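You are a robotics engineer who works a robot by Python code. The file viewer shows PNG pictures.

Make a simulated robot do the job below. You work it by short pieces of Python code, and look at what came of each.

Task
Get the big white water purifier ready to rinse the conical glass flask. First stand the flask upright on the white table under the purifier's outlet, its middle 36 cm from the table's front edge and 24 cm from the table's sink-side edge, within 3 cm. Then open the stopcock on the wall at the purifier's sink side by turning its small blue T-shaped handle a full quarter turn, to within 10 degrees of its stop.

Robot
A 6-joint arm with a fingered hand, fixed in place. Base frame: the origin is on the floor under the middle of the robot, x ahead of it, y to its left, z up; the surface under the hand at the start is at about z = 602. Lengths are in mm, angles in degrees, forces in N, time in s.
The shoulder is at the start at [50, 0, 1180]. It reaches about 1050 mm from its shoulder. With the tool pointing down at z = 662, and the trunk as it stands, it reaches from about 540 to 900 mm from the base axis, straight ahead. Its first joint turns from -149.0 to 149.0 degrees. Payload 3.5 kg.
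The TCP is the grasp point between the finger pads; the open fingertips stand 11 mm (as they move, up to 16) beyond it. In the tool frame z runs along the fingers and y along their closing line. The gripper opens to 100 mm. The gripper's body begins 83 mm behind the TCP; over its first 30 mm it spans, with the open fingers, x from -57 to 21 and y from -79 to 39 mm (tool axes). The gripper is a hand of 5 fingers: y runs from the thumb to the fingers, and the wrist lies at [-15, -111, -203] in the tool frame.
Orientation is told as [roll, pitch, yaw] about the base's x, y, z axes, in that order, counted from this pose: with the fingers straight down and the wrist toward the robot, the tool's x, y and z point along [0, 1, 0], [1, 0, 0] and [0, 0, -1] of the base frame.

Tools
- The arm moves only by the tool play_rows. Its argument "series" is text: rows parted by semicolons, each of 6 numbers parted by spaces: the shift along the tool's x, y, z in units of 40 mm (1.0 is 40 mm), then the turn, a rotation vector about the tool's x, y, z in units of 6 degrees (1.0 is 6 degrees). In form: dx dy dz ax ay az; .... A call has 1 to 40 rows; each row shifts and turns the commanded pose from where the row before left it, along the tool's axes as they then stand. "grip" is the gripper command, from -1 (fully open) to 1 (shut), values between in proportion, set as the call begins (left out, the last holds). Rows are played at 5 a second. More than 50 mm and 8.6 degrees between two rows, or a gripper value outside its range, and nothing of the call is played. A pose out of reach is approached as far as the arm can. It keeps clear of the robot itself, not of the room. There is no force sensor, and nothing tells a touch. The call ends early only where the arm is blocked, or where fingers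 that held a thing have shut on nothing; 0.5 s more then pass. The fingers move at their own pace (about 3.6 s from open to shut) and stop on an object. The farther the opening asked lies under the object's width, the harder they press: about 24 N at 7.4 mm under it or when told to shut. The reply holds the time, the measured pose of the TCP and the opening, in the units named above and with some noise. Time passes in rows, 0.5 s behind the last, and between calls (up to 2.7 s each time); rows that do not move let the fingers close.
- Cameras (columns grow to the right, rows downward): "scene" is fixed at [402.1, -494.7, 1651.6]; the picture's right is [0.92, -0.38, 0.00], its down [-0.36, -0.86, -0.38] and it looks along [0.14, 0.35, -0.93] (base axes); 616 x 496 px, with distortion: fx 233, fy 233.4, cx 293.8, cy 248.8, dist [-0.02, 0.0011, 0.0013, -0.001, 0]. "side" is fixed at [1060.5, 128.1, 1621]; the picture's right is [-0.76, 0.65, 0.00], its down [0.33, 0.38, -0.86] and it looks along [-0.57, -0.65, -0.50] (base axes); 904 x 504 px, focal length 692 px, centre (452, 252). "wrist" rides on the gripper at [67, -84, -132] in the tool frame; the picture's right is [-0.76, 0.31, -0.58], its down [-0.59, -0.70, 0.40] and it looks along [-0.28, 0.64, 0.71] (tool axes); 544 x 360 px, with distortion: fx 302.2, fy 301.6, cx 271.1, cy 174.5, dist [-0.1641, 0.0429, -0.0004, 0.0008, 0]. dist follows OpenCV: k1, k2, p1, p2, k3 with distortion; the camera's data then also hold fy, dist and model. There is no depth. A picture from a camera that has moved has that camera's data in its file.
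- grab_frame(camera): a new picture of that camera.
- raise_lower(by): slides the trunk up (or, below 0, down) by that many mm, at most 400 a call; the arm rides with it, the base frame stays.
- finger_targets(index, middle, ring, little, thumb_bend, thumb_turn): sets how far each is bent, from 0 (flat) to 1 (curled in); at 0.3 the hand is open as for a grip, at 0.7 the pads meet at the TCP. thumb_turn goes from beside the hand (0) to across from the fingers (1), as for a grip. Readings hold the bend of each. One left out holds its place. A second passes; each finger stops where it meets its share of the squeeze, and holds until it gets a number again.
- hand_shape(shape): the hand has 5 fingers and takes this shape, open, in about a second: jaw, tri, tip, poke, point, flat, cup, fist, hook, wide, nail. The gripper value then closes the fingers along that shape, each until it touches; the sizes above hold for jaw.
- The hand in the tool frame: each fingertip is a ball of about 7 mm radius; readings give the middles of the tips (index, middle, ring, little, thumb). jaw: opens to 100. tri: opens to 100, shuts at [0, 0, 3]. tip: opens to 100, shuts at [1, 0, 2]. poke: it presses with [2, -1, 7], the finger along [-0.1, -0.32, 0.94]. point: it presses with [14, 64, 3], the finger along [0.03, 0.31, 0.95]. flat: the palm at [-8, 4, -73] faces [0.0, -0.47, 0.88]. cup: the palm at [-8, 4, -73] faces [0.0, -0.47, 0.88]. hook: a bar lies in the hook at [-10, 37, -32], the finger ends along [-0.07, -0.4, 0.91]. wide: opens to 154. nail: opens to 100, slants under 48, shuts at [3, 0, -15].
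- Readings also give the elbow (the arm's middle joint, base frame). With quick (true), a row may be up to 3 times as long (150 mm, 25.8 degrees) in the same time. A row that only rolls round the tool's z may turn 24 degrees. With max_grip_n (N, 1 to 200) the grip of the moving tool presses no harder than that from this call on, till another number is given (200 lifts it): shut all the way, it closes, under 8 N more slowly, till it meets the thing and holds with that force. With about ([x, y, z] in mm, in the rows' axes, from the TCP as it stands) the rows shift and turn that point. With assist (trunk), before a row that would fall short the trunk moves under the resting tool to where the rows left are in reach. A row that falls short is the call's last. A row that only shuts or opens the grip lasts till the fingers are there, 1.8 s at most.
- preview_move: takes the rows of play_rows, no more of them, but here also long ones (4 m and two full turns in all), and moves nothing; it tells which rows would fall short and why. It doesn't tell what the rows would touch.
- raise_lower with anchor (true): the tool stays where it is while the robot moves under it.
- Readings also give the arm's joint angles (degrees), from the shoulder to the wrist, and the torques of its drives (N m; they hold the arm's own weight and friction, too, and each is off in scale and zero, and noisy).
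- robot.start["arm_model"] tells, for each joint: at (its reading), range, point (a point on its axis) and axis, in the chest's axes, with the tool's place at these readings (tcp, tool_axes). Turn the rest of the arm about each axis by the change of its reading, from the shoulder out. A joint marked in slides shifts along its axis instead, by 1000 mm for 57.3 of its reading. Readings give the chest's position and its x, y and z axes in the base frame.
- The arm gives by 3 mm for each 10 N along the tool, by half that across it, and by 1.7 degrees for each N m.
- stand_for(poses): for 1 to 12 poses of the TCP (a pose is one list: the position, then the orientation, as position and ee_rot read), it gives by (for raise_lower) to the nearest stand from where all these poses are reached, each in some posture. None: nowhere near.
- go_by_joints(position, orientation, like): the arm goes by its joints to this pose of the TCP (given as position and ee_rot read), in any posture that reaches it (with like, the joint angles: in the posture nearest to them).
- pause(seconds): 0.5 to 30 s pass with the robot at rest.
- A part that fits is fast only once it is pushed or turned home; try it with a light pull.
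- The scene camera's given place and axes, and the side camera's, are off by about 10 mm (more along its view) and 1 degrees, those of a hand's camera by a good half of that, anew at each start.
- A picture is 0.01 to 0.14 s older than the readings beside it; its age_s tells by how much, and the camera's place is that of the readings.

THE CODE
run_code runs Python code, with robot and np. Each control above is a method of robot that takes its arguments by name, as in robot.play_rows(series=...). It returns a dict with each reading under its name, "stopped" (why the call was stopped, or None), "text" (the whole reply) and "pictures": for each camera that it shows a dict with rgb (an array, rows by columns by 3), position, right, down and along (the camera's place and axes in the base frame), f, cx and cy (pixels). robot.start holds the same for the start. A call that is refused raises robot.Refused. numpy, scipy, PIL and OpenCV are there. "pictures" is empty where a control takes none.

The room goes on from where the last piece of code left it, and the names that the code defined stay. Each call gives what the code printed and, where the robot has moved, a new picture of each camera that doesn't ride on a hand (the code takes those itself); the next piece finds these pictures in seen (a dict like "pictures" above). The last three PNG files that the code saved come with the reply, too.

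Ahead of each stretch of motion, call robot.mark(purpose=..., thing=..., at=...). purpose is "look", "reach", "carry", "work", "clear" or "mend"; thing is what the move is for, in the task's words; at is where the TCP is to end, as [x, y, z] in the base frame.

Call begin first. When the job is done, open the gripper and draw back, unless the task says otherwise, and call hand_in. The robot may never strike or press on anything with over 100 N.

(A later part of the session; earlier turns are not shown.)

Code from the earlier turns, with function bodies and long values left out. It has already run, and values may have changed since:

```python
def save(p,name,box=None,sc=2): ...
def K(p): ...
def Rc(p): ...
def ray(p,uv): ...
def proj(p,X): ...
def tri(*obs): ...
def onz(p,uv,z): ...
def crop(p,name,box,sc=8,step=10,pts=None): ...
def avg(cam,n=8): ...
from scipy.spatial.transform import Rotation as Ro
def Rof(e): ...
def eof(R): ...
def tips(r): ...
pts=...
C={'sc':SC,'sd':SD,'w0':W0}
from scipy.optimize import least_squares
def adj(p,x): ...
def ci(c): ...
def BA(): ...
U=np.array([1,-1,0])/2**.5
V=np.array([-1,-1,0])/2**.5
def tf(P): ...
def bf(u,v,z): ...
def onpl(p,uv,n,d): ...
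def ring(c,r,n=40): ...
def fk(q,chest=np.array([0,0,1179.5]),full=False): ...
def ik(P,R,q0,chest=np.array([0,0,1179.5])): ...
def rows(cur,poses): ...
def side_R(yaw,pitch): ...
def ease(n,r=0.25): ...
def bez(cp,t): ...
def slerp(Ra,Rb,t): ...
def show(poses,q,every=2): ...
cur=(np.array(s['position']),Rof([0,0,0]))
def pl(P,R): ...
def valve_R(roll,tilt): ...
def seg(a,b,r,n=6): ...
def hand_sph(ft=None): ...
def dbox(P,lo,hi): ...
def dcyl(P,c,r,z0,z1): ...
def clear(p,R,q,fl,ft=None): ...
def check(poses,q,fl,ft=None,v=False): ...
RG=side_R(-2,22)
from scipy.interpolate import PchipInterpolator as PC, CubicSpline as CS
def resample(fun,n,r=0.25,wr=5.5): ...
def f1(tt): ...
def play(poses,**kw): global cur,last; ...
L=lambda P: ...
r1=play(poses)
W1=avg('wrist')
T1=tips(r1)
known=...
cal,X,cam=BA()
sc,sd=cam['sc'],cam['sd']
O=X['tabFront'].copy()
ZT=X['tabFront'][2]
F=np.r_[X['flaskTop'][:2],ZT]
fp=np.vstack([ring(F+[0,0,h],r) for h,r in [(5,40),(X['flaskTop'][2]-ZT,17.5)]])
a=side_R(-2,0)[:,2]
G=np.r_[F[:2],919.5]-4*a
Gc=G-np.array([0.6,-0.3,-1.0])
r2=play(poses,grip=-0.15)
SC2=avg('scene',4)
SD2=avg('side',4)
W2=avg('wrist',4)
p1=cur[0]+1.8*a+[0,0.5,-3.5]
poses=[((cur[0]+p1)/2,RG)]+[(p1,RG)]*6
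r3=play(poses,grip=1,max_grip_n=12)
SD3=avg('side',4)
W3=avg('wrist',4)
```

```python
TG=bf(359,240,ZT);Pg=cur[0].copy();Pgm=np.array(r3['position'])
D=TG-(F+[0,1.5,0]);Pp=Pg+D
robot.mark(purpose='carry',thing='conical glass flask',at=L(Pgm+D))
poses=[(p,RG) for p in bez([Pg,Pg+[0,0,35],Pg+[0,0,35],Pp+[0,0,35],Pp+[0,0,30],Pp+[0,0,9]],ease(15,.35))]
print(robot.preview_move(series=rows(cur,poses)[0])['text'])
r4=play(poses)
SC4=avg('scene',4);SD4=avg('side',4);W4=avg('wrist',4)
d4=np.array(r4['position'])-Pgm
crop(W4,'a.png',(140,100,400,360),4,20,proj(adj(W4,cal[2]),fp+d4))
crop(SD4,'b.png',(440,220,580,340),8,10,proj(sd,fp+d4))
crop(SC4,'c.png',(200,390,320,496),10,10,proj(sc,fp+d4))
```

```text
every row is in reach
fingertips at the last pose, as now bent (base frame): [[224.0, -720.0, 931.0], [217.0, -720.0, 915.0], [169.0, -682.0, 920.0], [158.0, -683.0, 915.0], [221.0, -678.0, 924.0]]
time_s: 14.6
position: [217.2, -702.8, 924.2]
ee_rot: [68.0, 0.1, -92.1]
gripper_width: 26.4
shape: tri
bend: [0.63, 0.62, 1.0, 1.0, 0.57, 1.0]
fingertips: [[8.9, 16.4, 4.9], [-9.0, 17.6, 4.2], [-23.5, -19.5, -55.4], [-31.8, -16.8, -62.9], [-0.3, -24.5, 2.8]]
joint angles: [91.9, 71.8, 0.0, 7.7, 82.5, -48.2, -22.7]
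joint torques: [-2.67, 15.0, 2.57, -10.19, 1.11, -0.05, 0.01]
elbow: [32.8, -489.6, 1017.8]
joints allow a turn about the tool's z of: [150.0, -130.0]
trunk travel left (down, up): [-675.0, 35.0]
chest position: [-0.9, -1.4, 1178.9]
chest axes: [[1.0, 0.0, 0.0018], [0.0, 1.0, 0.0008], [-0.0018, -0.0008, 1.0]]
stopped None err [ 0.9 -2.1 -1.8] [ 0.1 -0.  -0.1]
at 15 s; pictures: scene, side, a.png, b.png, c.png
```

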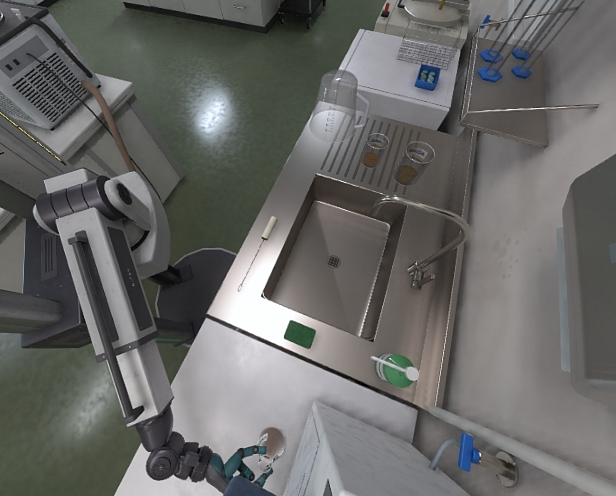

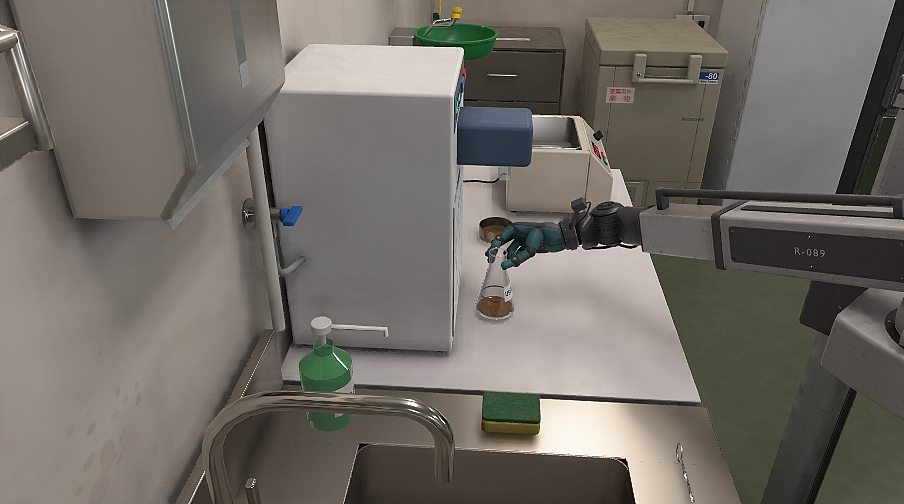

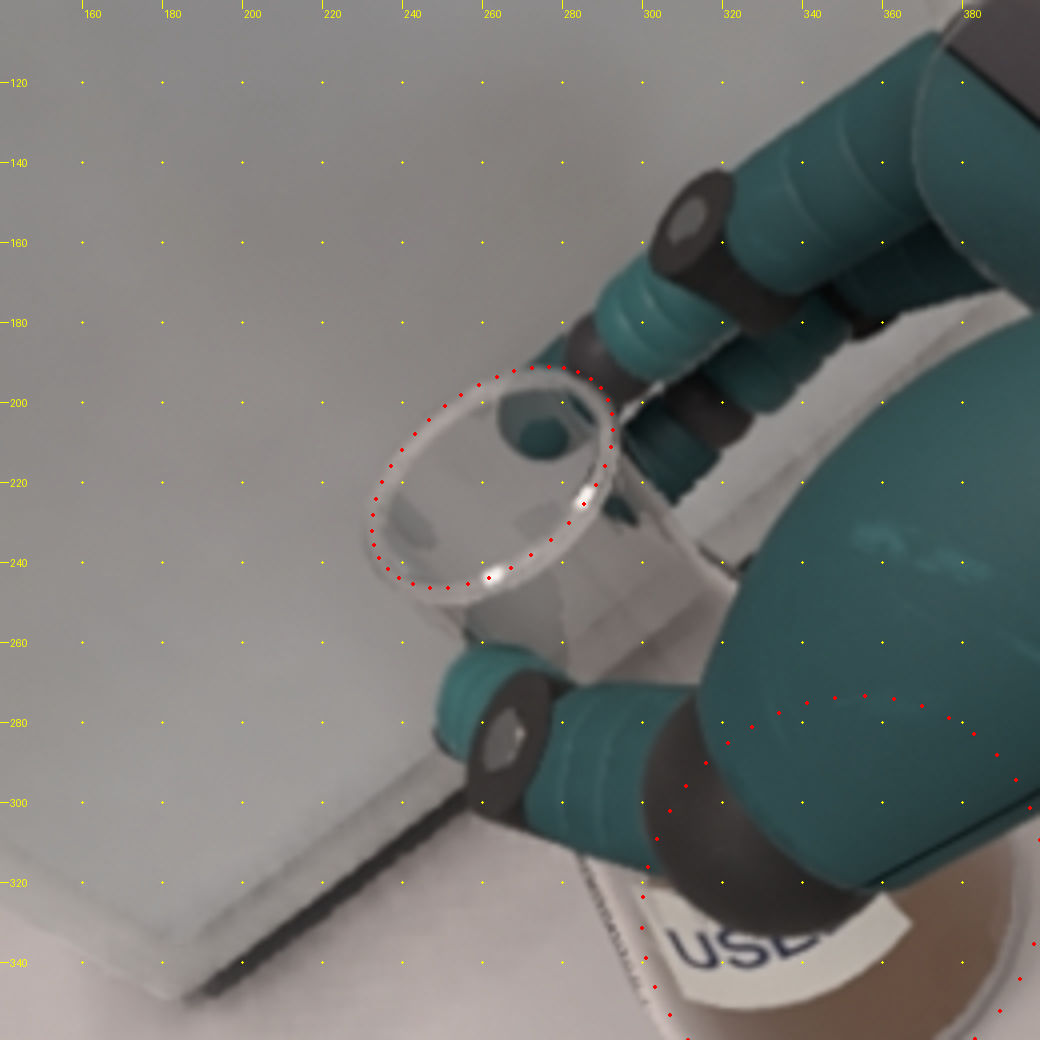

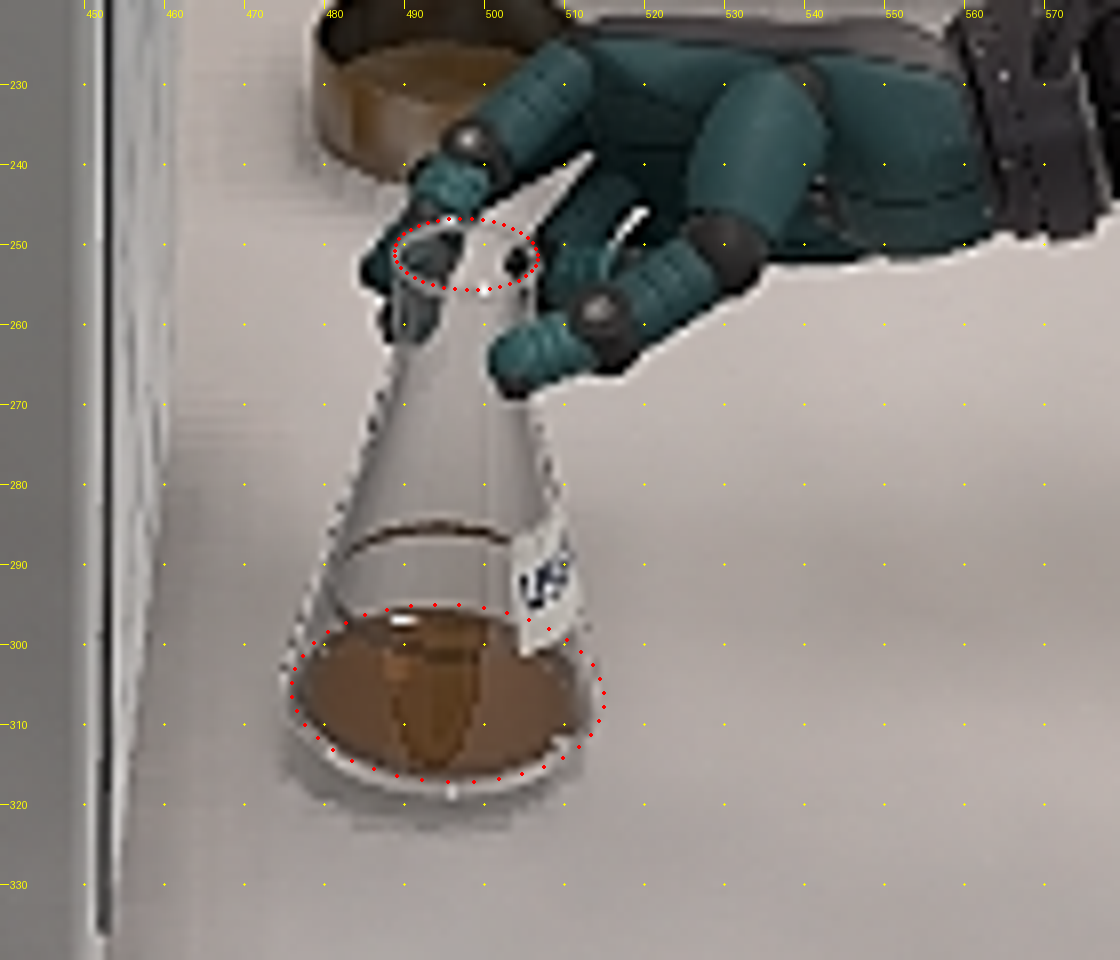

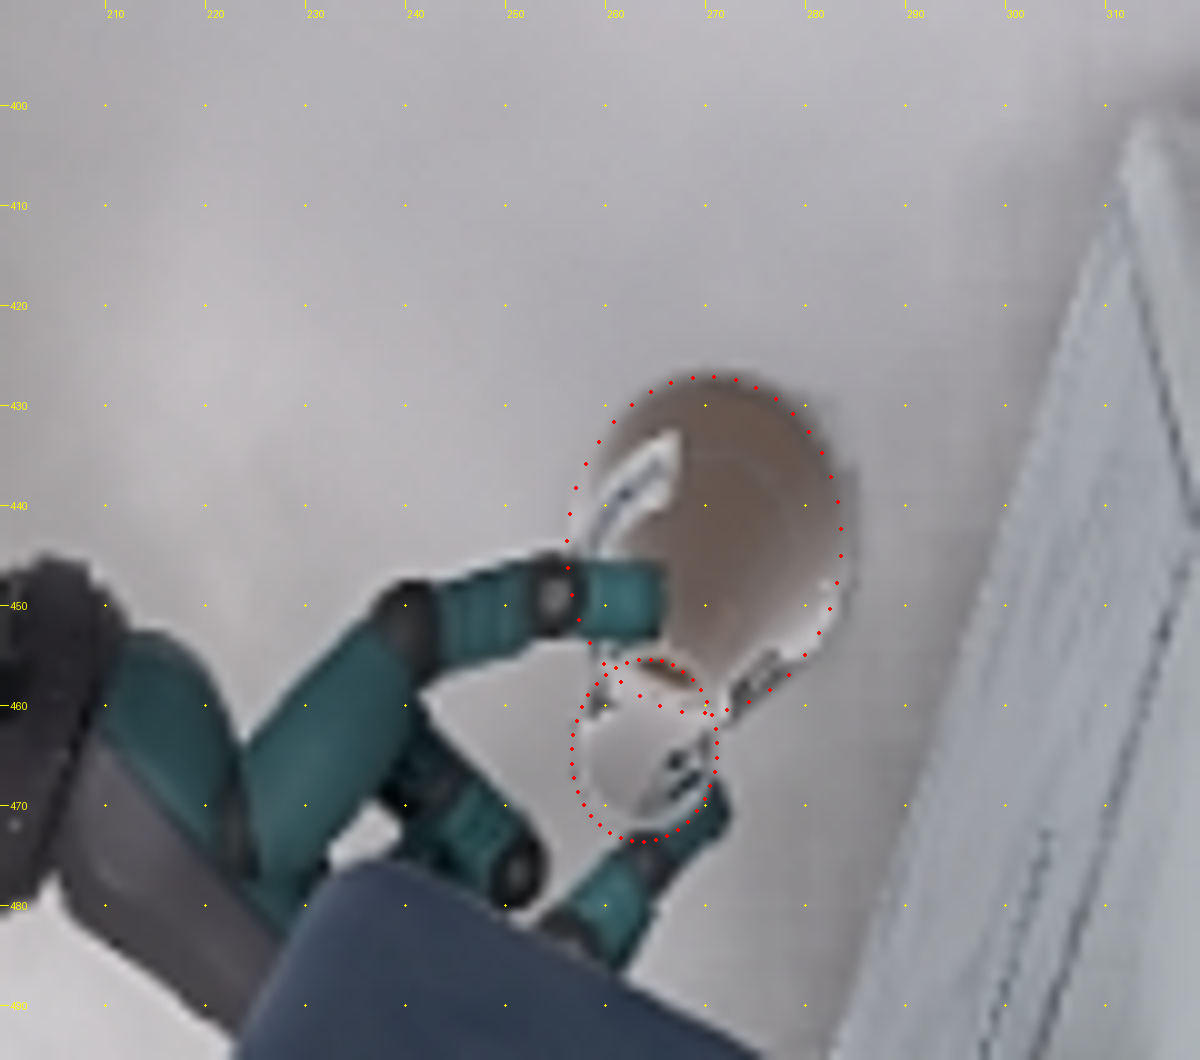

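```python
r5=play([(Pp+[0,0,h],RG) for h in (5.5,2.5,0.7,-0.4)])
robot.mark(purpose='clear',thing='conical glass flask',at=L(Pp-RG@[0,0,60]+[0,0,60]))
r6=play([cur]*5,grip=-0.25)
SC6=avg('scene',4);SD6=avg('side',4);W6=avg('wrist',4)
d6=TG-F
crop(W6,'a.png',(140,100,400,360),4,20,proj(adj(W6,cal[2]),fp+d6))
crop(SD6,'b.png',(440,220,580,340),8,10,proj(sd,fp+d6))
crop(SD6,'c.png',(235,185,315,250),14,10)
print({k:tf(X[k]) for k in ('h1','h2','h3','h4','flange','pump','pumpTip','purTop','hose')})
```

```text
time_s: 15.7
position: [218.5, -703.0, 915.3]
ee_rot: [68.0, 0.1, -92.1]
gripper_width: 26.4
shape: tri
bend: [0.63, 0.62, 1.0, 1.0, 0.57, 1.0]
fingertips: [[8.9, 16.4, 4.9], [-8.9, 17.7, 3.4], [-23.5, -19.5, -55.4], [-31.8, -16.8, -62.9], [1.3, -25.0, 2.9]]
joint angles: [92.0, 71.0, 0.0, 7.9, 83.3, -48.1, -23.8]
joint torques: [-2.77, 13.52, 2.66, -8.87, 0.76, 0.02, -0.11]
elbow: [32.6, -491.8, 1010.8]
joints allow a turn about the tool's z of: [150.0, -120.0]
trunk travel left (down, up): [-675.0, 35.0]
chest position: [-0.9, -1.3, 1178.9]
chest axes: [[1.0, 0.0, 0.0019], [0.0, 1.0, 0.0007], [-0.0019, -0.0007, 1.0]]
stopped None err [ 2.2 -2.3 -1.3] [ 0.1 -0.  -0.1]
time_s: 18.1
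position: [218.8, -703.0, 914.8]
ee_rot: [68.0, 0.1, -92.1]
gripper_width: 62.1
shape: tri
bend: [0.45, 0.45, 0.94, 0.96, 0.45, 1.0]
fingertips: [[8.8, 38.5, 4.1], [-8.7, 38.1, 3.0], [-23.3, -17.5, -40.9], [-34.3, -16.9, -49.2], [-0.2, -39.8, 3.2]]
joint angles: [91.9, 71.0, 0.0, 7.9, 83.3, -48.0, -23.8]
joint torques: [-2.43, 14.56, 2.51, -9.67, 0.89, -0.12, -0.05]
elbow: [32.6, -491.8, 1010.8]
joints allow a turn about the tool's z of: [150.0, -120.0]
trunk travel left (down, up): [-675.0, 35.0]
chest position: [-0.9, -1.3, 1178.9]
chest axes: [[1.0, 0.0, 0.0018], [0.0, 1.0, 0.0007], [-0.0018, -0.0007, 1.0]]
stopped None err [ 2.5 -2.3 -1.8] [ 0.1 -0.  -0.1]
{'h1': array([ 676. ,   -8.7, 1125. ]), 'h2': array([ 692.8,   -8.3, 1125. ]), 'h3': array([ 677.4,   46.1, 1125. ]), 'h4': array([ 693.2,   46.5, 1125. ]), 'flange': array([ 756. ,   19.6, 1122. ]), 'pump': array([628.5, -80.3, 989.3]), 'pumpTip': array([526.8, -79.4, 982.8]), 'purTop': array([ 439.8,   91. , 1297.5]), 'hose': array([ 698.3,   87.1, 1003.8])}
at 18 s; pictures: scene, side, a.png, b.png, c.png
```

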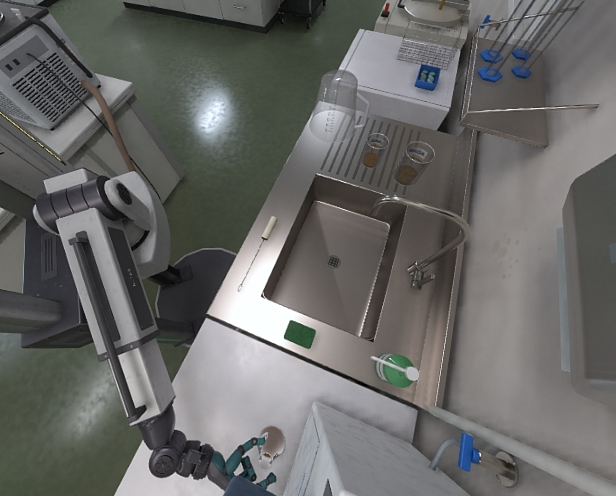

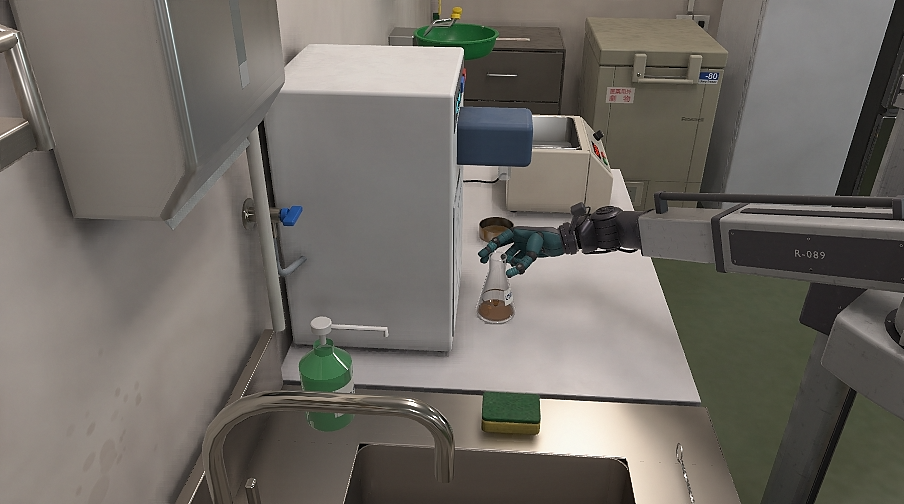

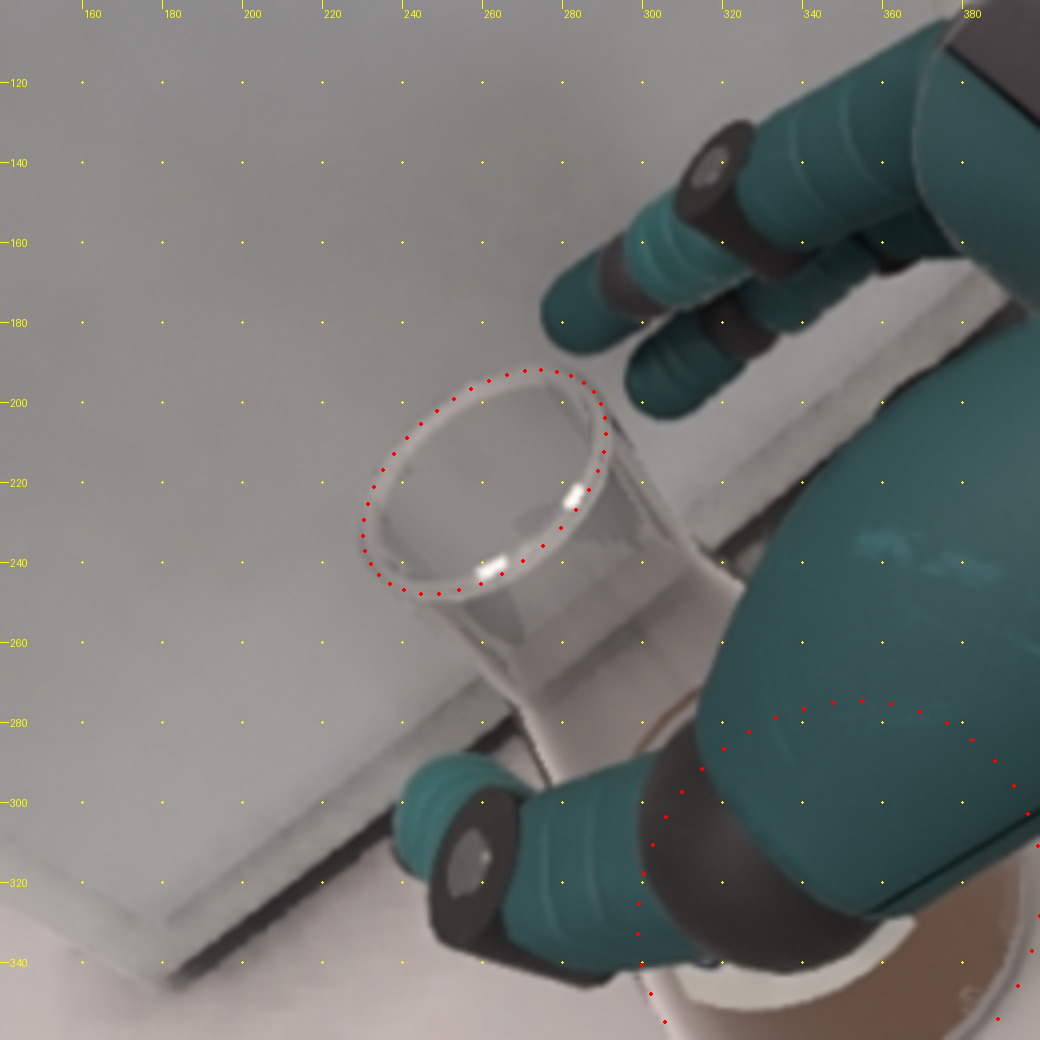

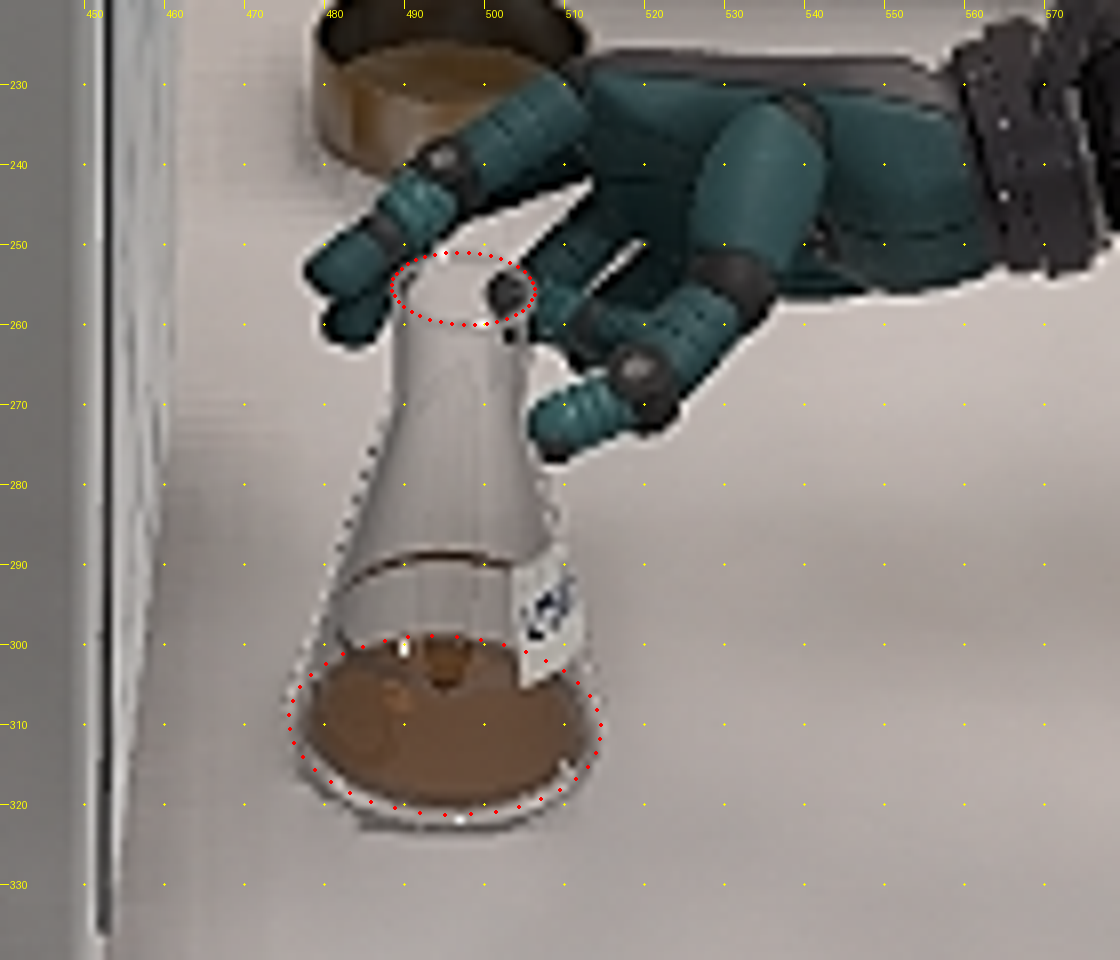

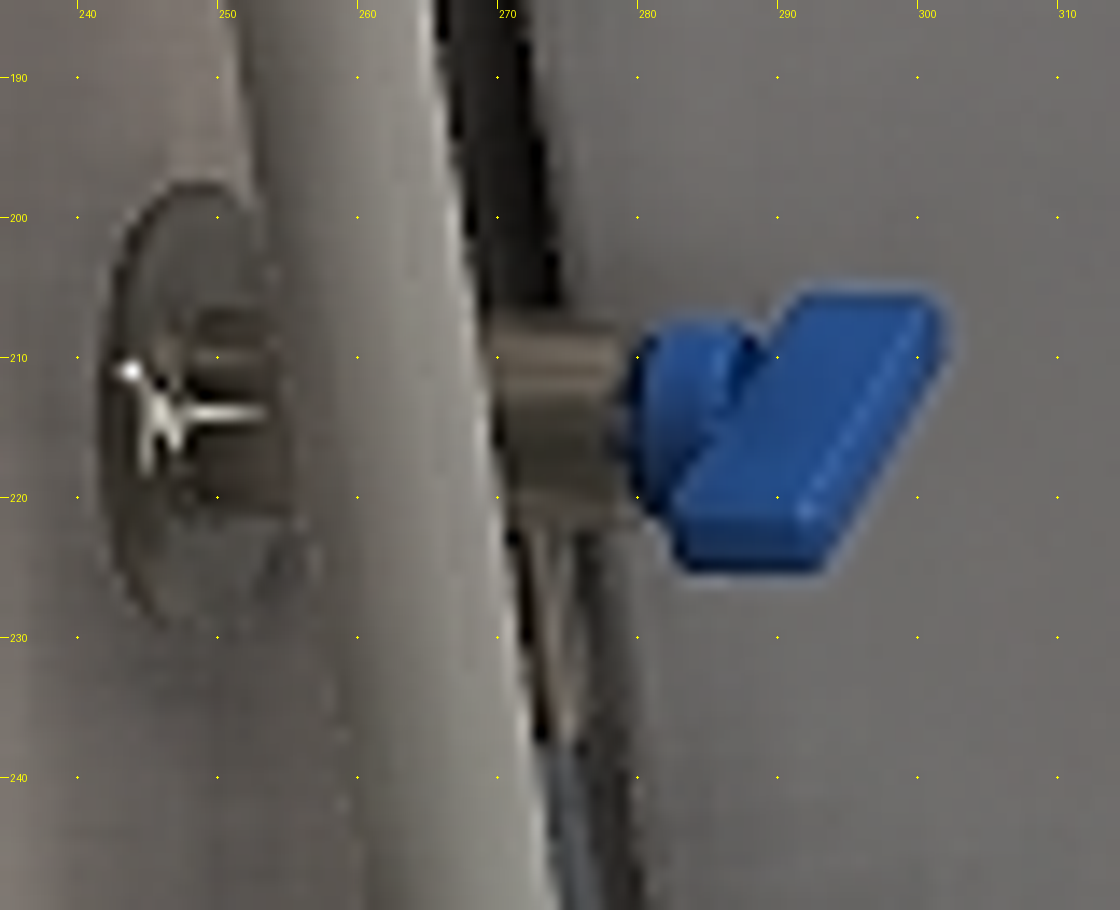

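```python
H=bf(685,19,1121)
off=np.array([2.0,-2.2,-1.6])
ft=r6['fingertips']
def vpose(roll,u=679.5,tilt=3,d=5,ang=None):
    ang=roll-25 if ang is None else ang
    R=valve_R(roll,tilt);c=H+(u-685)*U
    return c+Ro.from_rotvec(-U*np.radians(ang)).as_matrix()@(-d*V),R
qv=np.array([50,92,0,15,155,36,5.])
for roll in (20,25,45,70,90,105,115):
    p,R=vpose(roll);qv=ik(p,R,qv);print(roll,qv.round(1),clear(p,R,qv,TG,r5['fingertips']),clear(p,R,qv,TG,ft)['pur'])
PV,RV=vpose(25,u=615);qv=ik(PV,RV,[50,92,0,15,155,36,5.]);print(qv,clear(PV,RV,qv,TG,ft))
cur=(cur[0]+off,cur[1])
q0=ik(*cur,r6['joint angles']);print(q0)
q1=ik(cur[0]-RG@[0,0,48]+[0,0,22],RG,q0);print(q1)
```

```text
20 [ 51.8  93.    0.   14.8 165.9  37.6  -7.2] {'table': 276, 'pur': 23, 'head': 150, 'tap': 291, 'soap': 82, 'towel': 264, 'flask': 324} 23
25 [ 51.2  92.5   0.   14.7 160.   36.8  -6.1] {'table': 273, 'pur': 33, 'head': 159, 'tap': 283, 'soap': 79, 'towel': 259, 'flask': 326} 33
45 [ 49.1  90.1   0.   14.6 135.   34.1   0.1] {'table': 261, 'pur': 43, 'head': 195, 'tap': 260, 'soap': 70, 'towel': 246, 'flask': 325} 32
70 [ 47.9  86.3   0.   14.6 101.8  33.3  10.1] {'table': 253, 'pur': 41, 'head': 203, 'tap': 247, 'soap': 71, 'towel': 255, 'flask': 312} 26
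90 [48.2 83.1  0.  14.8 75.8 35.  17.4] {'table': 234, 'pur': 39, 'head': 201, 'tap': 250, 'soap': 52, 'towel': 258, 'flask': 292} 25
105 [49.1 81.   0.  15.1 57.6 37.3 21.4] {'table': 208, 'pur': 28, 'head': 200, 'tap': 260, 'soap': 26, 'towel': 259, 'flask': 273} 23
115 [50.  79.7  0.  15.3 46.1 39.2 23.3] {'table': 192, 'pur': 20, 'head': 196, 'tap': 270, 'soap': 12, 'towel': 266, 'flask': 257} 20
[ 51.76575456  92.71890263   0.          11.08128325 160.88056976  36.77539016  -7.13035819] {'table': 273, 'pur': 33, 'head': 139, 'tap': 290, 'soap': 93, 'towel': 291, 'flask': 290}
[ 92.14540357  70.9245065    0.           7.96260741  83.39332205 -48.34794106 -24.04851868]
[ 96.49894227  74.53627636   0.           7.38043505  79.67256519 -52.99361585 -20.22428426]
at 18 s; pictures: none, as the robot has not moved
```

```python
Kq=np.array([q0,q1,[91,80.5,0,5,87,-49,-17],[73,86,0,3.2,110,-25,-14],[58,90.5,0,5,138,12,-10],qv])
spl=CS([0,.09,.24,.5,.76,1],Kq,bc_type='natural')
def resq(spl,n,r=0.22,wr=5.5):
    ts=np.linspace(0,1,300);ps=[fk(spl(t)) for t in ts]
    d=[max(np.linalg.norm(b[0]-a[0]),wr*np.degrees(Ro.from_matrix(a[1].T@b[1]).magnitude())) for a,b in zip(ps,ps[1:])]
    Ls=np.r_[0,np.cumsum(d)];Ls/=Ls[-1]
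    return np.array([spl(float(np.interp(e,Ls,ts))) for e in ease(n,r)])
for n in (26,27,28,29):
    Q=resq(spl,n,.3);print(n,Q[np.abs(Q[:,5])<12,5].round(1))
Q=resq(spl,27,.3);poses=[fk(x) for x in Q]
for i,(x,(p,R)) in enumerate(zip(Q,poses)): print(i,tf(p).round(),x.round(1),clear(p,R,x,TG,ft))
ser,m=rows(cur,poses);print(m)
print(robot.preview_move(series=ser)['text'])
print(robot.preview_move(series=rows(cur,poses+[vpose(x) for x in (25,40,55,70,85,100,115)])[0])['text'])
```

```text
26 [-10.1  -3.4   3.    9.2]
27 [-7.4 -1.   5.1 11. ]
28 [-11.1  -4.8   1.2   7. ]
29 [-8.5 -2.5  3.2  8.8]
0 [358. 245. 917.] [ 92.4  71.1   0.    7.9  83.1 -48.6 -23.8] {'table': 94, 'pur': 35, 'head': 113, 'tap': 597, 'soap': 339, 'towel': 708, 'flask': 10}
1 [352. 251. 922.] [ 93.3  71.6   0.    7.9  82.3 -49.5 -23.2] {'table': 99, 'pur': 41, 'head': 113, 'tap': 600, 'soap': 347, 'towel': 712, 'flask': 11}
2 [342. 261. 932.] [ 94.7  72.6   0.    7.8  81.1 -50.9 -22.2] {'table': 109, 'pur': 51, 'head': 115, 'tap': 605, 'soap': 359, 'towel': 719, 'flask': 17}
3 [330. 272. 948.] [ 96.2  74.    0.    7.5  79.9 -52.6 -20.7] {'table': 125, 'pur': 63, 'head': 116, 'tap': 611, 'soap': 373, 'towel': 724, 'flask': 29}
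4 [327. 270. 975.] [ 96.5  75.9   0.    7.   80.  -53.3 -19.2] {'table': 151, 'pur': 67, 'head': 104, 'tap': 612, 'soap': 374, 'towel': 713, 'flask': 43}
5 [ 334.  258. 1004.] [ 95.4  77.6   0.    6.3  81.6 -52.6 -18.2] {'table': 177, 'pur': 61, 'head': 73, 'tap': 608, 'soap': 359, 'towel': 688, 'flask': 57}
6 [ 345.  240. 1031.] [ 93.5  79.1   0.    5.7  84.  -51.2 -17.6] {'table': 200, 'pur': 50, 'head': 39, 'tap': 601, 'soap': 339, 'towel': 657, 'flask': 80}
7 [ 358.  219. 1058.] [ 91.2  80.4   0.    5.   86.8 -49.2 -17. ] {'table': 222, 'pur': 37, 'head': 6, 'tap': 592, 'soap': 319, 'towel': 624, 'flask': 94}
8 [ 372.  196. 1083.] [ 88.6  81.6   0.    4.5  89.9 -46.7 -16.5] {'table': 243, 'pur': 24, 'head': -11, 'tap': 578, 'soap': 299, 'towel': 590, 'flask': 111}
9 [ 386.  173. 1108.] [ 85.6  82.7   0.    4.   93.4 -43.5 -16. ] {'table': 253, 'pur': 10, 'head': -11, 'tap': 554, 'soap': 280, 'towel': 556, 'flask': 125}
10 [ 402.  150. 1131.] [ 82.3  83.7   0.    3.6  97.5 -39.5 -15.5] {'table': 262, 'pur': -4, 'head': -22, 'tap': 529, 'soap': 265, 'towel': 521, 'flask': 141}
11 [ 420.  128. 1153.] [ 78.5  84.7   0.    3.4 102.3 -34.3 -15. ] {'table': 270, 'pur': -11, 'head': -19, 'tap': 506, 'soap': 252, 'towel': 485, 'flask': 158}
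12 [ 440.  107. 1173.] [ 74.4  85.7   0.    3.2 108.  -27.5 -14.3] {'table': 277, 'pur': -11, 'head': 4, 'tap': 485, 'soap': 246, 'towel': 452, 'flask': 176}
13 [ 456.   94. 1187.] [ 70.8  86.6   0.    3.2 113.4 -20.6 -13.5] {'table': 284, 'pur': -11, 'head': 22, 'tap': 466, 'soap': 244, 'towel': 428, 'flask': 192}
14 [ 469.   85. 1195.] [ 67.7  87.4   0.    3.3 118.5 -13.9 -12.8] {'table': 291, 'pur': -11, 'head': 36, 'tap': 443, 'soap': 237, 'towel': 412, 'flask': 204}
15 [ 481.   78. 1198.] [ 64.9  88.3   0.    3.5 123.3  -7.4 -12.1] {'table': 297, 'pur': -11, 'head': 49, 'tap': 422, 'soap': 226, 'towel': 399, 'flask': 214}
16 [ 492.   72. 1197.] [ 62.5  89.    0.    3.8 128.   -1.  -11.4] {'table': 303, 'pur': -11, 'head': 61, 'tap': 402, 'soap': 214, 'towel': 389, 'flask': 222}
17 [ 504.   67. 1192.] [ 60.3  89.7   0.    4.2 132.6   5.1 -10.8] {'table': 308, 'pur': -13, 'head': 73, 'tap': 384, 'soap': 201, 'towel': 381, 'flask': 230}
18 [ 517.   60. 1184.] [ 58.3  90.4   0.    4.9 137.2  11.  -10.1] {'table': 305, 'pur': -18, 'head': 84, 'tap': 366, 'soap': 183, 'towel': 373, 'flask': 238}
19 [ 532.   54. 1174.] [ 56.6  91.    0.    5.7 141.7  16.5  -9.5] {'table': 298, 'pur': -9, 'head': 96, 'tap': 349, 'soap': 165, 'towel': 367, 'flask': 247}
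20 [ 549.   47. 1163.] [ 55.2  91.5   0.    6.7 146.1  21.5  -8.9] {'table': 292, 'pur': 0, 'head': 110, 'tap': 334, 'soap': 146, 'towel': 361, 'flask': 256}
21 [ 566.   40. 1151.] [ 54.1  91.9   0.    7.8 150.3  26.   -8.4] {'table': 286, 'pur': 9, 'head': 124, 'tap': 320, 'soap': 129, 'towel': 344, 'flask': 262}
22 [ 583.   32. 1141.] [ 53.3  92.2   0.    8.9 153.9  29.7  -8. ] {'table': 281, 'pur': 18, 'head': 133, 'tap': 309, 'soap': 115, 'towel': 326, 'flask': 269}
23 [ 596.   25. 1132.] [ 52.6  92.4   0.    9.8 156.8  32.7  -7.6] {'table': 277, 'pur': 27, 'head': 135, 'tap': 301, 'soap': 105, 'towel': 311, 'flask': 277}
24 [ 607.   20. 1126.] [ 52.1  92.6   0.   10.5 159.1  35.   -7.3] {'table': 275, 'pur': 31, 'head': 136, 'tap': 295, 'soap': 98, 'towel': 300, 'flask': 284}
25 [ 613.   15. 1122.] [ 51.9  92.7   0.   10.9 160.4  36.3  -7.2] {'table': 273, 'pur': 32, 'head': 138, 'tap': 291, 'soap': 94, 'towel': 293, 'flask': 288}
26 [ 615.   14. 1121.] [ 51.8  92.7   0.   11.1 160.9  36.8  -7.1] {'table': 273, 'pur': 33, 'head': 139, 'tap': 290, 'soap': 93, 'towel': 291, 'flask': 290}
(np.float64(36.543236211274404), np.float64(6.6432709080426555))
every row is in reach
fingertips at the last pose, as now bent (base frame): [[544.0, -740.0, 1091.0], [556.0, -729.0, 1083.0], [553.0, -670.0, 1126.0], [554.0, -658.0, 1120.0], [573.0, -710.0, 1158.0]]
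every row is in reach
fingertips at the last pose, as now bent (base frame): [[582.0, -793.0, 1141.0], [577.0, -799.0, 1125.0], [576.0, -738.0, 1086.0], [567.0, -736.0, 1077.0], [629.0, -745.0, 1100.0]]
at 18 s; pictures: scene, side
```

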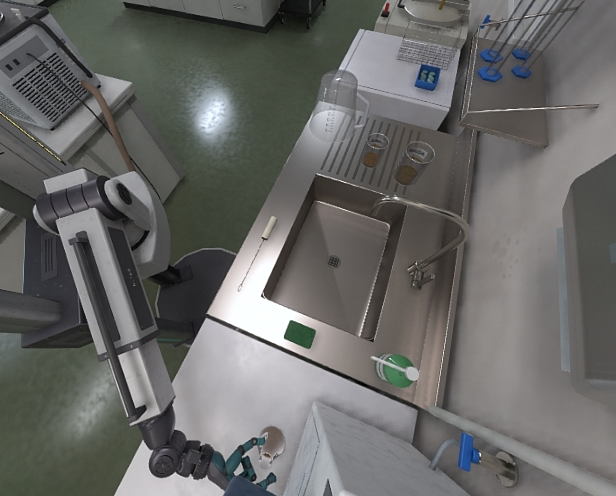

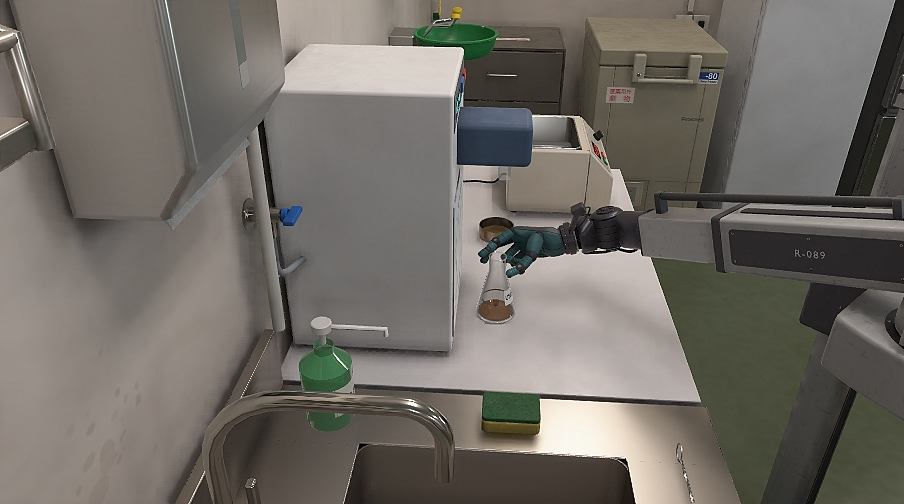

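```python
def ikpos(P,w,q):
    def f(x): return fk([x[0],x[1],0,x[2],*w])[0]-P
    o=least_squares(f,[q[0],q[1],q[3]]);return np.array([o.x[0],o.x[1],0,o.x[2],*w])
kp=[cur[0],bf(333,268,942),bf(312,240,995),bf(335,110,1030),bf(410,8,1070),bf(510,-8,1108),PV]
kw=[q0[4:],[80,-52,-21],[81,-53,-18],[92,-44,-15],[116,-16,-12],[142,17,-9],qv[4:]]
Kq=[];qq=q0
for P,w_ in zip(kp,kw): qq=ikpos(P,w_,qq);Kq.append(qq)
tk=np.r_[0,np.cumsum(np.linalg.norm(np.diff(kp,axis=0),axis=1))];tk/=tk[-1]
spl=CS(tk,np.array(Kq),bc_type='natural')
for n in (25,26,27,28,29):
    Q=resq(spl,n,.3);print(n,Q[np.abs(Q[:,5])<12,5].round(1))
Q=resq(spl,27,.3);poses=[fk(x) for x in Q]
for i,(x,(p,R)) in enumerate(zip(Q,poses)): print(i,tf(p).round(),x.round(1),clear(p,R,x,TG,ft))
ser,m=rows(cur,poses);print(m)
```

```text
25 [-6.8  0.2  7. ]
26 [-11.   -4.1   2.6   9. ]
27 [-8.1 -1.6  4.8 10.9]
28 [-12.   -5.5   0.7   6.8]
29 [-9.3 -3.1  2.8  8.6]
0 [359. 245. 916.] [ 92.4  71.1   0.    8.   83.1 -48.6 -23.8] {'table': 93, 'pur': 35, 'head': 113, 'tap': 597, 'soap': 339, 'towel': 708, 'flask': 10}
1 [353. 252. 921.] [ 93.2  71.6   0.    7.9  82.3 -49.4 -23.2] {'table': 98, 'pur': 40, 'head': 113, 'tap': 600, 'soap': 347, 'towel': 713, 'flask': 11}
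2 [344. 261. 930.] [ 94.5  72.4   0.    7.8  81.1 -50.7 -22.2] {'table': 107, 'pur': 50, 'head': 114, 'tap': 605, 'soap': 359, 'towel': 720, 'flask': 15}
3 [331. 268. 945.] [ 95.9  73.7   0.    7.4  79.9 -52.2 -20.8] {'table': 122, 'pur': 62, 'head': 116, 'tap': 610, 'soap': 370, 'towel': 723, 'flask': 28}
4 [320. 262. 967.] [ 96.5  75.2   0.    6.5  79.8 -53.  -19.4] {'table': 144, 'pur': 74, 'head': 109, 'tap': 612, 'soap': 371, 'towel': 712, 'flask': 33}
5 [313. 245. 990.] [ 96.1  76.3   0.    5.2  80.7 -53.1 -18.2] {'table': 164, 'pur': 81, 'head': 84, 'tap': 610, 'soap': 361, 'towel': 692, 'flask': 41}
6 [ 310.  219. 1009.] [ 94.8  77.    0.    3.8  82.3 -52.5 -17.2] {'table': 179, 'pur': 84, 'head': 63, 'tap': 606, 'soap': 343, 'towel': 665, 'flask': 56}
7 [ 312.  187. 1019.] [ 92.5  76.8   0.    2.6  84.5 -51.  -16.4] {'table': 186, 'pur': 82, 'head': 54, 'tap': 577, 'soap': 319, 'towel': 635, 'flask': 67}
8 [ 320.  154. 1025.] [ 89.4  76.2   0.    1.6  87.3 -48.7 -15.7] {'table': 187, 'pur': 74, 'head': 57, 'tap': 544, 'soap': 292, 'towel': 604, 'flask': 79}
9 [ 330.  122. 1028.] [ 85.8  75.4   0.    0.8  90.6 -45.4 -15.2] {'table': 186, 'pur': 64, 'head': 69, 'tap': 510, 'soap': 264, 'towel': 573, 'flask': 88}
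10 [ 343.   90. 1033.] [ 81.8  74.8   0.    0.2  94.6 -41.3 -14.7] {'table': 186, 'pur': 52, 'head': 77, 'tap': 476, 'soap': 236, 'towel': 540, 'flask': 97}
11 [ 357.   60. 1040.] [ 77.2  74.5   0.   -0.4  99.3 -36.  -14. ] {'table': 187, 'pur': 39, 'head': 88, 'tap': 444, 'soap': 206, 'towel': 506, 'flask': 113}
12 [ 375.   34. 1051.] [ 72.   74.7   0.   -0.7 105.3 -29.1 -13.3] {'table': 191, 'pur': 32, 'head': 105, 'tap': 414, 'soap': 177, 'towel': 471, 'flask': 136}
13 [ 394.   16. 1061.] [ 67.5  75.6   0.   -0.7 111.3 -21.9 -12.6] {'table': 197, 'pur': 34, 'head': 119, 'tap': 395, 'soap': 156, 'towel': 441, 'flask': 157}
14 [ 413.    7. 1072.] [ 63.7  76.9   0.   -0.4 116.9 -14.9 -11.9] {'table': 203, 'pur': 35, 'head': 128, 'tap': 385, 'soap': 142, 'towel': 416, 'flask': 173}
15 [ 432.    2. 1082.] [ 60.6  78.6   0.    0.1 122.2  -8.1 -11.3] {'table': 210, 'pur': 36, 'head': 135, 'tap': 380, 'soap': 133, 'towel': 396, 'flask': 188}
16 [ 451.   -1. 1090.] [ 58.   80.4   0.    0.8 127.2  -1.6 -10.7] {'table': 218, 'pur': 38, 'head': 141, 'tap': 374, 'soap': 126, 'towel': 379, 'flask': 203}
17 [ 470.   -4. 1097.] [ 55.8  82.3   0.    1.7 132.2   4.8 -10.1] {'table': 225, 'pur': 41, 'head': 147, 'tap': 352, 'soap': 120, 'towel': 364, 'flask': 217}
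18 [ 489.   -6. 1103.] [ 53.9  84.3   0.    2.7 137.   10.9  -9.6] {'table': 232, 'pur': 46, 'head': 153, 'tap': 332, 'soap': 115, 'towel': 351, 'flask': 230}
19 [ 509.   -8. 1108.] [ 52.4  86.2   0.    3.9 141.7  16.7  -9. ] {'table': 239, 'pur': 50, 'head': 159, 'tap': 315, 'soap': 107, 'towel': 340, 'flask': 242}
20 [ 530.   -8. 1111.] [ 51.5  87.9   0.    5.2 146.2  21.9  -8.6] {'table': 246, 'pur': 54, 'head': 163, 'tap': 303, 'soap': 96, 'towel': 334, 'flask': 253}
21 [ 551.   -5. 1113.] [ 51.1  89.3   0.    6.6 150.3  26.4  -8.1] {'table': 252, 'pur': 53, 'head': 164, 'tap': 297, 'soap': 87, 'towel': 331, 'flask': 263}
22 [ 572.   -0. 1115.] [ 51.1  90.5   0.    8.  153.9  30.1  -7.8] {'table': 258, 'pur': 50, 'head': 157, 'tap': 293, 'soap': 84, 'towel': 320, 'flask': 271}
23 [ 590.    6. 1117.] [ 51.3  91.5   0.    9.3 156.9  32.9  -7.5] {'table': 264, 'pur': 46, 'head': 149, 'tap': 290, 'soap': 85, 'towel': 306, 'flask': 278}
24 [ 604.   10. 1119.] [ 51.6  92.2   0.   10.3 159.1  35.1  -7.3] {'table': 269, 'pur': 39, 'head': 143, 'tap': 290, 'soap': 89, 'towel': 297, 'flask': 284}
25 [ 612.   13. 1120.] [ 51.7  92.6   0.   10.9 160.4  36.3  -7.2] {'table': 272, 'pur': 34, 'head': 140, 'tap': 290, 'soap': 92, 'towel': 293, 'flask': 289}
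26 [ 615.   14. 1121.] [ 51.8  92.7   0.   11.1 160.9  36.8  -7.1] {'table': 273, 'pur': 33, 'head': 139, 'tap': 290, 'soap': 93, 'towel': 291, 'flask': 290}
(np.float64(34.07729888659079), np.float64(6.196578047369328))
at 18 s; pictures: none, as the robot has not moved
```

```python
kp=[cur[0],bf(333,268,942),bf(312,240,993),bf(330,110,1022),bf(402,-6,1058),bf(508,-16,1103),PV]
kw=[q0[4:],[80,-52,-21],[81,-54,-18],[92,-51,-15],[114,-27,-12],[141,12,-9],qv[4:]]
Kq=[];qq=q0
for P,w_ in zip(kp,kw): qq=ikpos(P,w_,qq);Kq.append(qq)
tk=np.r_[0,np.cumsum(np.linalg.norm(np.diff(kp,axis=0),axis=1))];tk/=tk[-1]
spl=CS(tk,np.array(Kq),bc_type='natural')
best=None
for n in range(24,31):
    Q=resq(spl,n,.27);j=Q[:,5];jj=np.r_[j,(j[1:]+j[:-1])/2];sco=np.abs(jj).min();print(n,j[np.abs(j)<12].round(1),sco.round(2))
    if best is None or sco>best[0]: best=(sco,n)
Q=resq(spl,best[1],.27);poses=[fk(x) for x in Q]
for i,(x,(p,R)) in enumerate(zip(Q,poses)): print(i,tf(p).round(),x.round(1),clear(p,R,x,TG,ft))
ser,m=rows(cur,poses);print(m)
print(robot.preview_move(series=ser)['text'])
print(robot.preview_move(series=rows(cur,poses+[vpose(x) for x in (25,40,55,70,85,100,115)])[0])['text'])
```

```text
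24 [-8.5 -0.7  6.9] 0.67
25 [-5.7  1.8  8.9] 1.78
26 [-10.4  -3.    4.   10.8] 0.48
27 [-7.6 -0.7  6.1] 0.66
28 [-12.   -5.1   1.5   7.9] 1.53
29 [-9.3 -2.8  3.5  9.6] 0.37
30 [-6.9 -0.7  5.4 11.2] 0.66
0 [358. 246. 917.] [ 92.5  71.1   0.    8.   83.  -48.7 -23.8] {'table': 94, 'pur': 36, 'head': 113, 'tap': 597, 'soap': 340, 'towel': 709, 'flask': 10}
1 [351. 254. 923.] [ 93.6  71.8   0.    7.9  82.  -49.7 -23. ] {'table': 100, 'pur': 43, 'head': 113, 'tap': 601, 'soap': 350, 'towel': 715, 'flask': 11}
2 [339. 265. 935.] [ 95.2  72.9   0.    7.7  80.5 -51.3 -21.6] {'table': 112, 'pur': 55, 'head': 115, 'tap': 607, 'soap': 364, 'towel': 722, 'flask': 20}
3 [324. 266. 957.] [ 96.4  74.5   0.    7.   79.7 -52.9 -20. ] {'table': 134, 'pur': 69, 'head': 118, 'tap': 611, 'soap': 372, 'towel': 718, 'flask': 31}
4 [315. 250. 983.] [ 96.4  75.9   0.    5.7  80.4 -53.8 -18.5] {'table': 157, 'pur': 79, 'head': 92, 'tap': 611, 'soap': 365, 'towel': 699, 'flask': 37}
5 [ 310.  223. 1004.] [ 95.3  76.7   0.    4.3  82.1 -54.2 -17.3] {'table': 174, 'pur': 84, 'head': 68, 'tap': 607, 'soap': 347, 'towel': 671, 'flask': 51}
6 [ 312.  188. 1016.] [ 93.1  76.4   0.    3.1  84.8 -54.1 -16.3] {'table': 180, 'pur': 82, 'head': 57, 'tap': 580, 'soap': 322, 'towel': 639, 'flask': 63}
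7 [ 319.  152. 1020.] [ 90.2  75.5   0.    2.3  87.9 -53.2 -15.7] {'table': 179, 'pur': 74, 'head': 62, 'tap': 543, 'soap': 293, 'towel': 607, 'flask': 75}
8 [ 328.  116. 1022.] [ 86.8  74.3   0.    1.6  91.4 -51.4 -15.1] {'table': 175, 'pur': 65, 'head': 75, 'tap': 507, 'soap': 259, 'towel': 575, 'flask': 80}
9 [ 339.   80. 1024.] [ 82.8  73.3   0.    0.9  95.2 -48.6 -14.5] {'table': 172, 'pur': 54, 'head': 90, 'tap': 470, 'soap': 226, 'towel': 542, 'flask': 90}
10 [ 352.   46. 1030.] [ 78.3  72.7   0.    0.3  99.8 -44.4 -13.9] {'table': 172, 'pur': 44, 'head': 105, 'tap': 434, 'soap': 192, 'towel': 508, 'flask': 112}
11 [ 371.   16. 1040.] [ 73.   72.7   0.   -0.1 105.6 -37.8 -13.1] {'table': 176, 'pur': 47, 'head': 123, 'tap': 400, 'soap': 160, 'towel': 470, 'flask': 138}
12 [ 395.   -3. 1054.] [ 67.8  73.8   0.   -0.1 112.2 -29.5 -12.2] {'table': 185, 'pur': 50, 'head': 136, 'tap': 379, 'soap': 135, 'towel': 434, 'flask': 163}
13 [ 418.  -10. 1067.] [ 63.8  75.5   0.    0.2 118.1 -21.3 -11.5] {'table': 194, 'pur': 48, 'head': 143, 'tap': 370, 'soap': 122, 'towel': 407, 'flask': 180}
14 [ 439.  -13. 1079.] [ 60.5  77.4   0.    0.7 123.5 -13.4 -10.9] {'table': 204, 'pur': 47, 'head': 147, 'tap': 367, 'soap': 114, 'towel': 385, 'flask': 196}
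15 [ 460.  -15. 1089.] [ 57.7  79.5   0.    1.4 128.8  -5.7 -10.3] {'table': 213, 'pur': 47, 'head': 152, 'tap': 365, 'soap': 110, 'towel': 367, 'flask': 211}
16 [ 479.  -16. 1096.] [ 55.3  81.6   0.    2.2 133.9   1.8  -9.7] {'table': 221, 'pur': 49, 'head': 157, 'tap': 347, 'soap': 107, 'towel': 353, 'flask': 224}
17 [ 499.  -16. 1101.] [ 53.4  83.7   0.    3.2 138.8   8.9  -9.2] {'table': 228, 'pur': 52, 'head': 163, 'tap': 326, 'soap': 103, 'towel': 341, 'flask': 236}
18 [ 520.  -15. 1105.] [ 52.   85.8   0.    4.4 143.7  15.7  -8.7] {'table': 235, 'pur': 56, 'head': 167, 'tap': 310, 'soap': 94, 'towel': 333, 'flask': 247}
19 [ 542.  -11. 1108.] [ 51.3  87.7   0.    5.9 148.3  21.7  -8.3] {'table': 243, 'pur': 59, 'head': 169, 'tap': 299, 'soap': 85, 'towel': 330, 'flask': 257}
20 [ 565.   -5. 1111.] [ 51.1  89.4   0.    7.4 152.5  26.9  -7.9] {'table': 251, 'pur': 54, 'head': 161, 'tap': 295, 'soap': 80, 'towel': 329, 'flask': 267}
21 [ 585.    2. 1114.] [ 51.3  90.8   0.    8.9 156.   31.1  -7.6] {'table': 259, 'pur': 49, 'head': 152, 'tap': 290, 'soap': 81, 'towel': 312, 'flask': 275}
22 [ 601.    9. 1118.] [ 51.5  91.8   0.   10.1 158.6  34.2  -7.3] {'table': 266, 'pur': 40, 'head': 144, 'tap': 289, 'soap': 86, 'towel': 300, 'flask': 283}
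23 [ 612.   13. 1120.] [ 51.7  92.5   0.   10.8 160.3  36.1  -7.2] {'table': 271, 'pur': 35, 'head': 140, 'tap': 290, 'soap': 91, 'towel': 293, 'flask': 288}
24 [ 615.   14. 1121.] [ 51.8  92.7   0.   11.1 160.9  36.8  -7.1] {'table': 273, 'pur': 33, 'head': 139, 'tap': 290, 'soap': 93, 'towel': 291, 'flask': 290}
(np.float64(37.1620856122169), np.float64(6.755935811498565))
would fall short: row 12, 13, 18, 19, 20, 21, 22 (row 12: joint 3 at its end (1 is at the shoulder); short by 25.0 mm and 4.0 degrees; another posture of the arm reaches the last pose; with assist the robot looks for a place from which the rows are in reach)
fingertips at the last pose, as now bent (base frame): [[544.0, -740.0, 1091.0], [556.0, -729.0, 1083.0], [553.0, -670.0, 1126.0], [554.0, -658.0, 1120.0], [573.0, -710.0, 1158.0]]
would fall short: row 12, 13, 14 (row 12: joint 3 at its end (1 is at the shoulder); short by 25.0 mm and 4.0 degrees; another posture of the arm reaches the last pose; with assist the robot looks for a place from which the rows are in reach)
fingertips at the last pose, as now bent (base frame): [[582.0, -793.0, 1141.0], [577.0, -799.0, 1125.0], [576.0, -738.0, 1086.0], [567.0, -736.0, 1077.0], [629.0, -745.0, 1100.0]]
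at 18 s; pictures: scene, side
```

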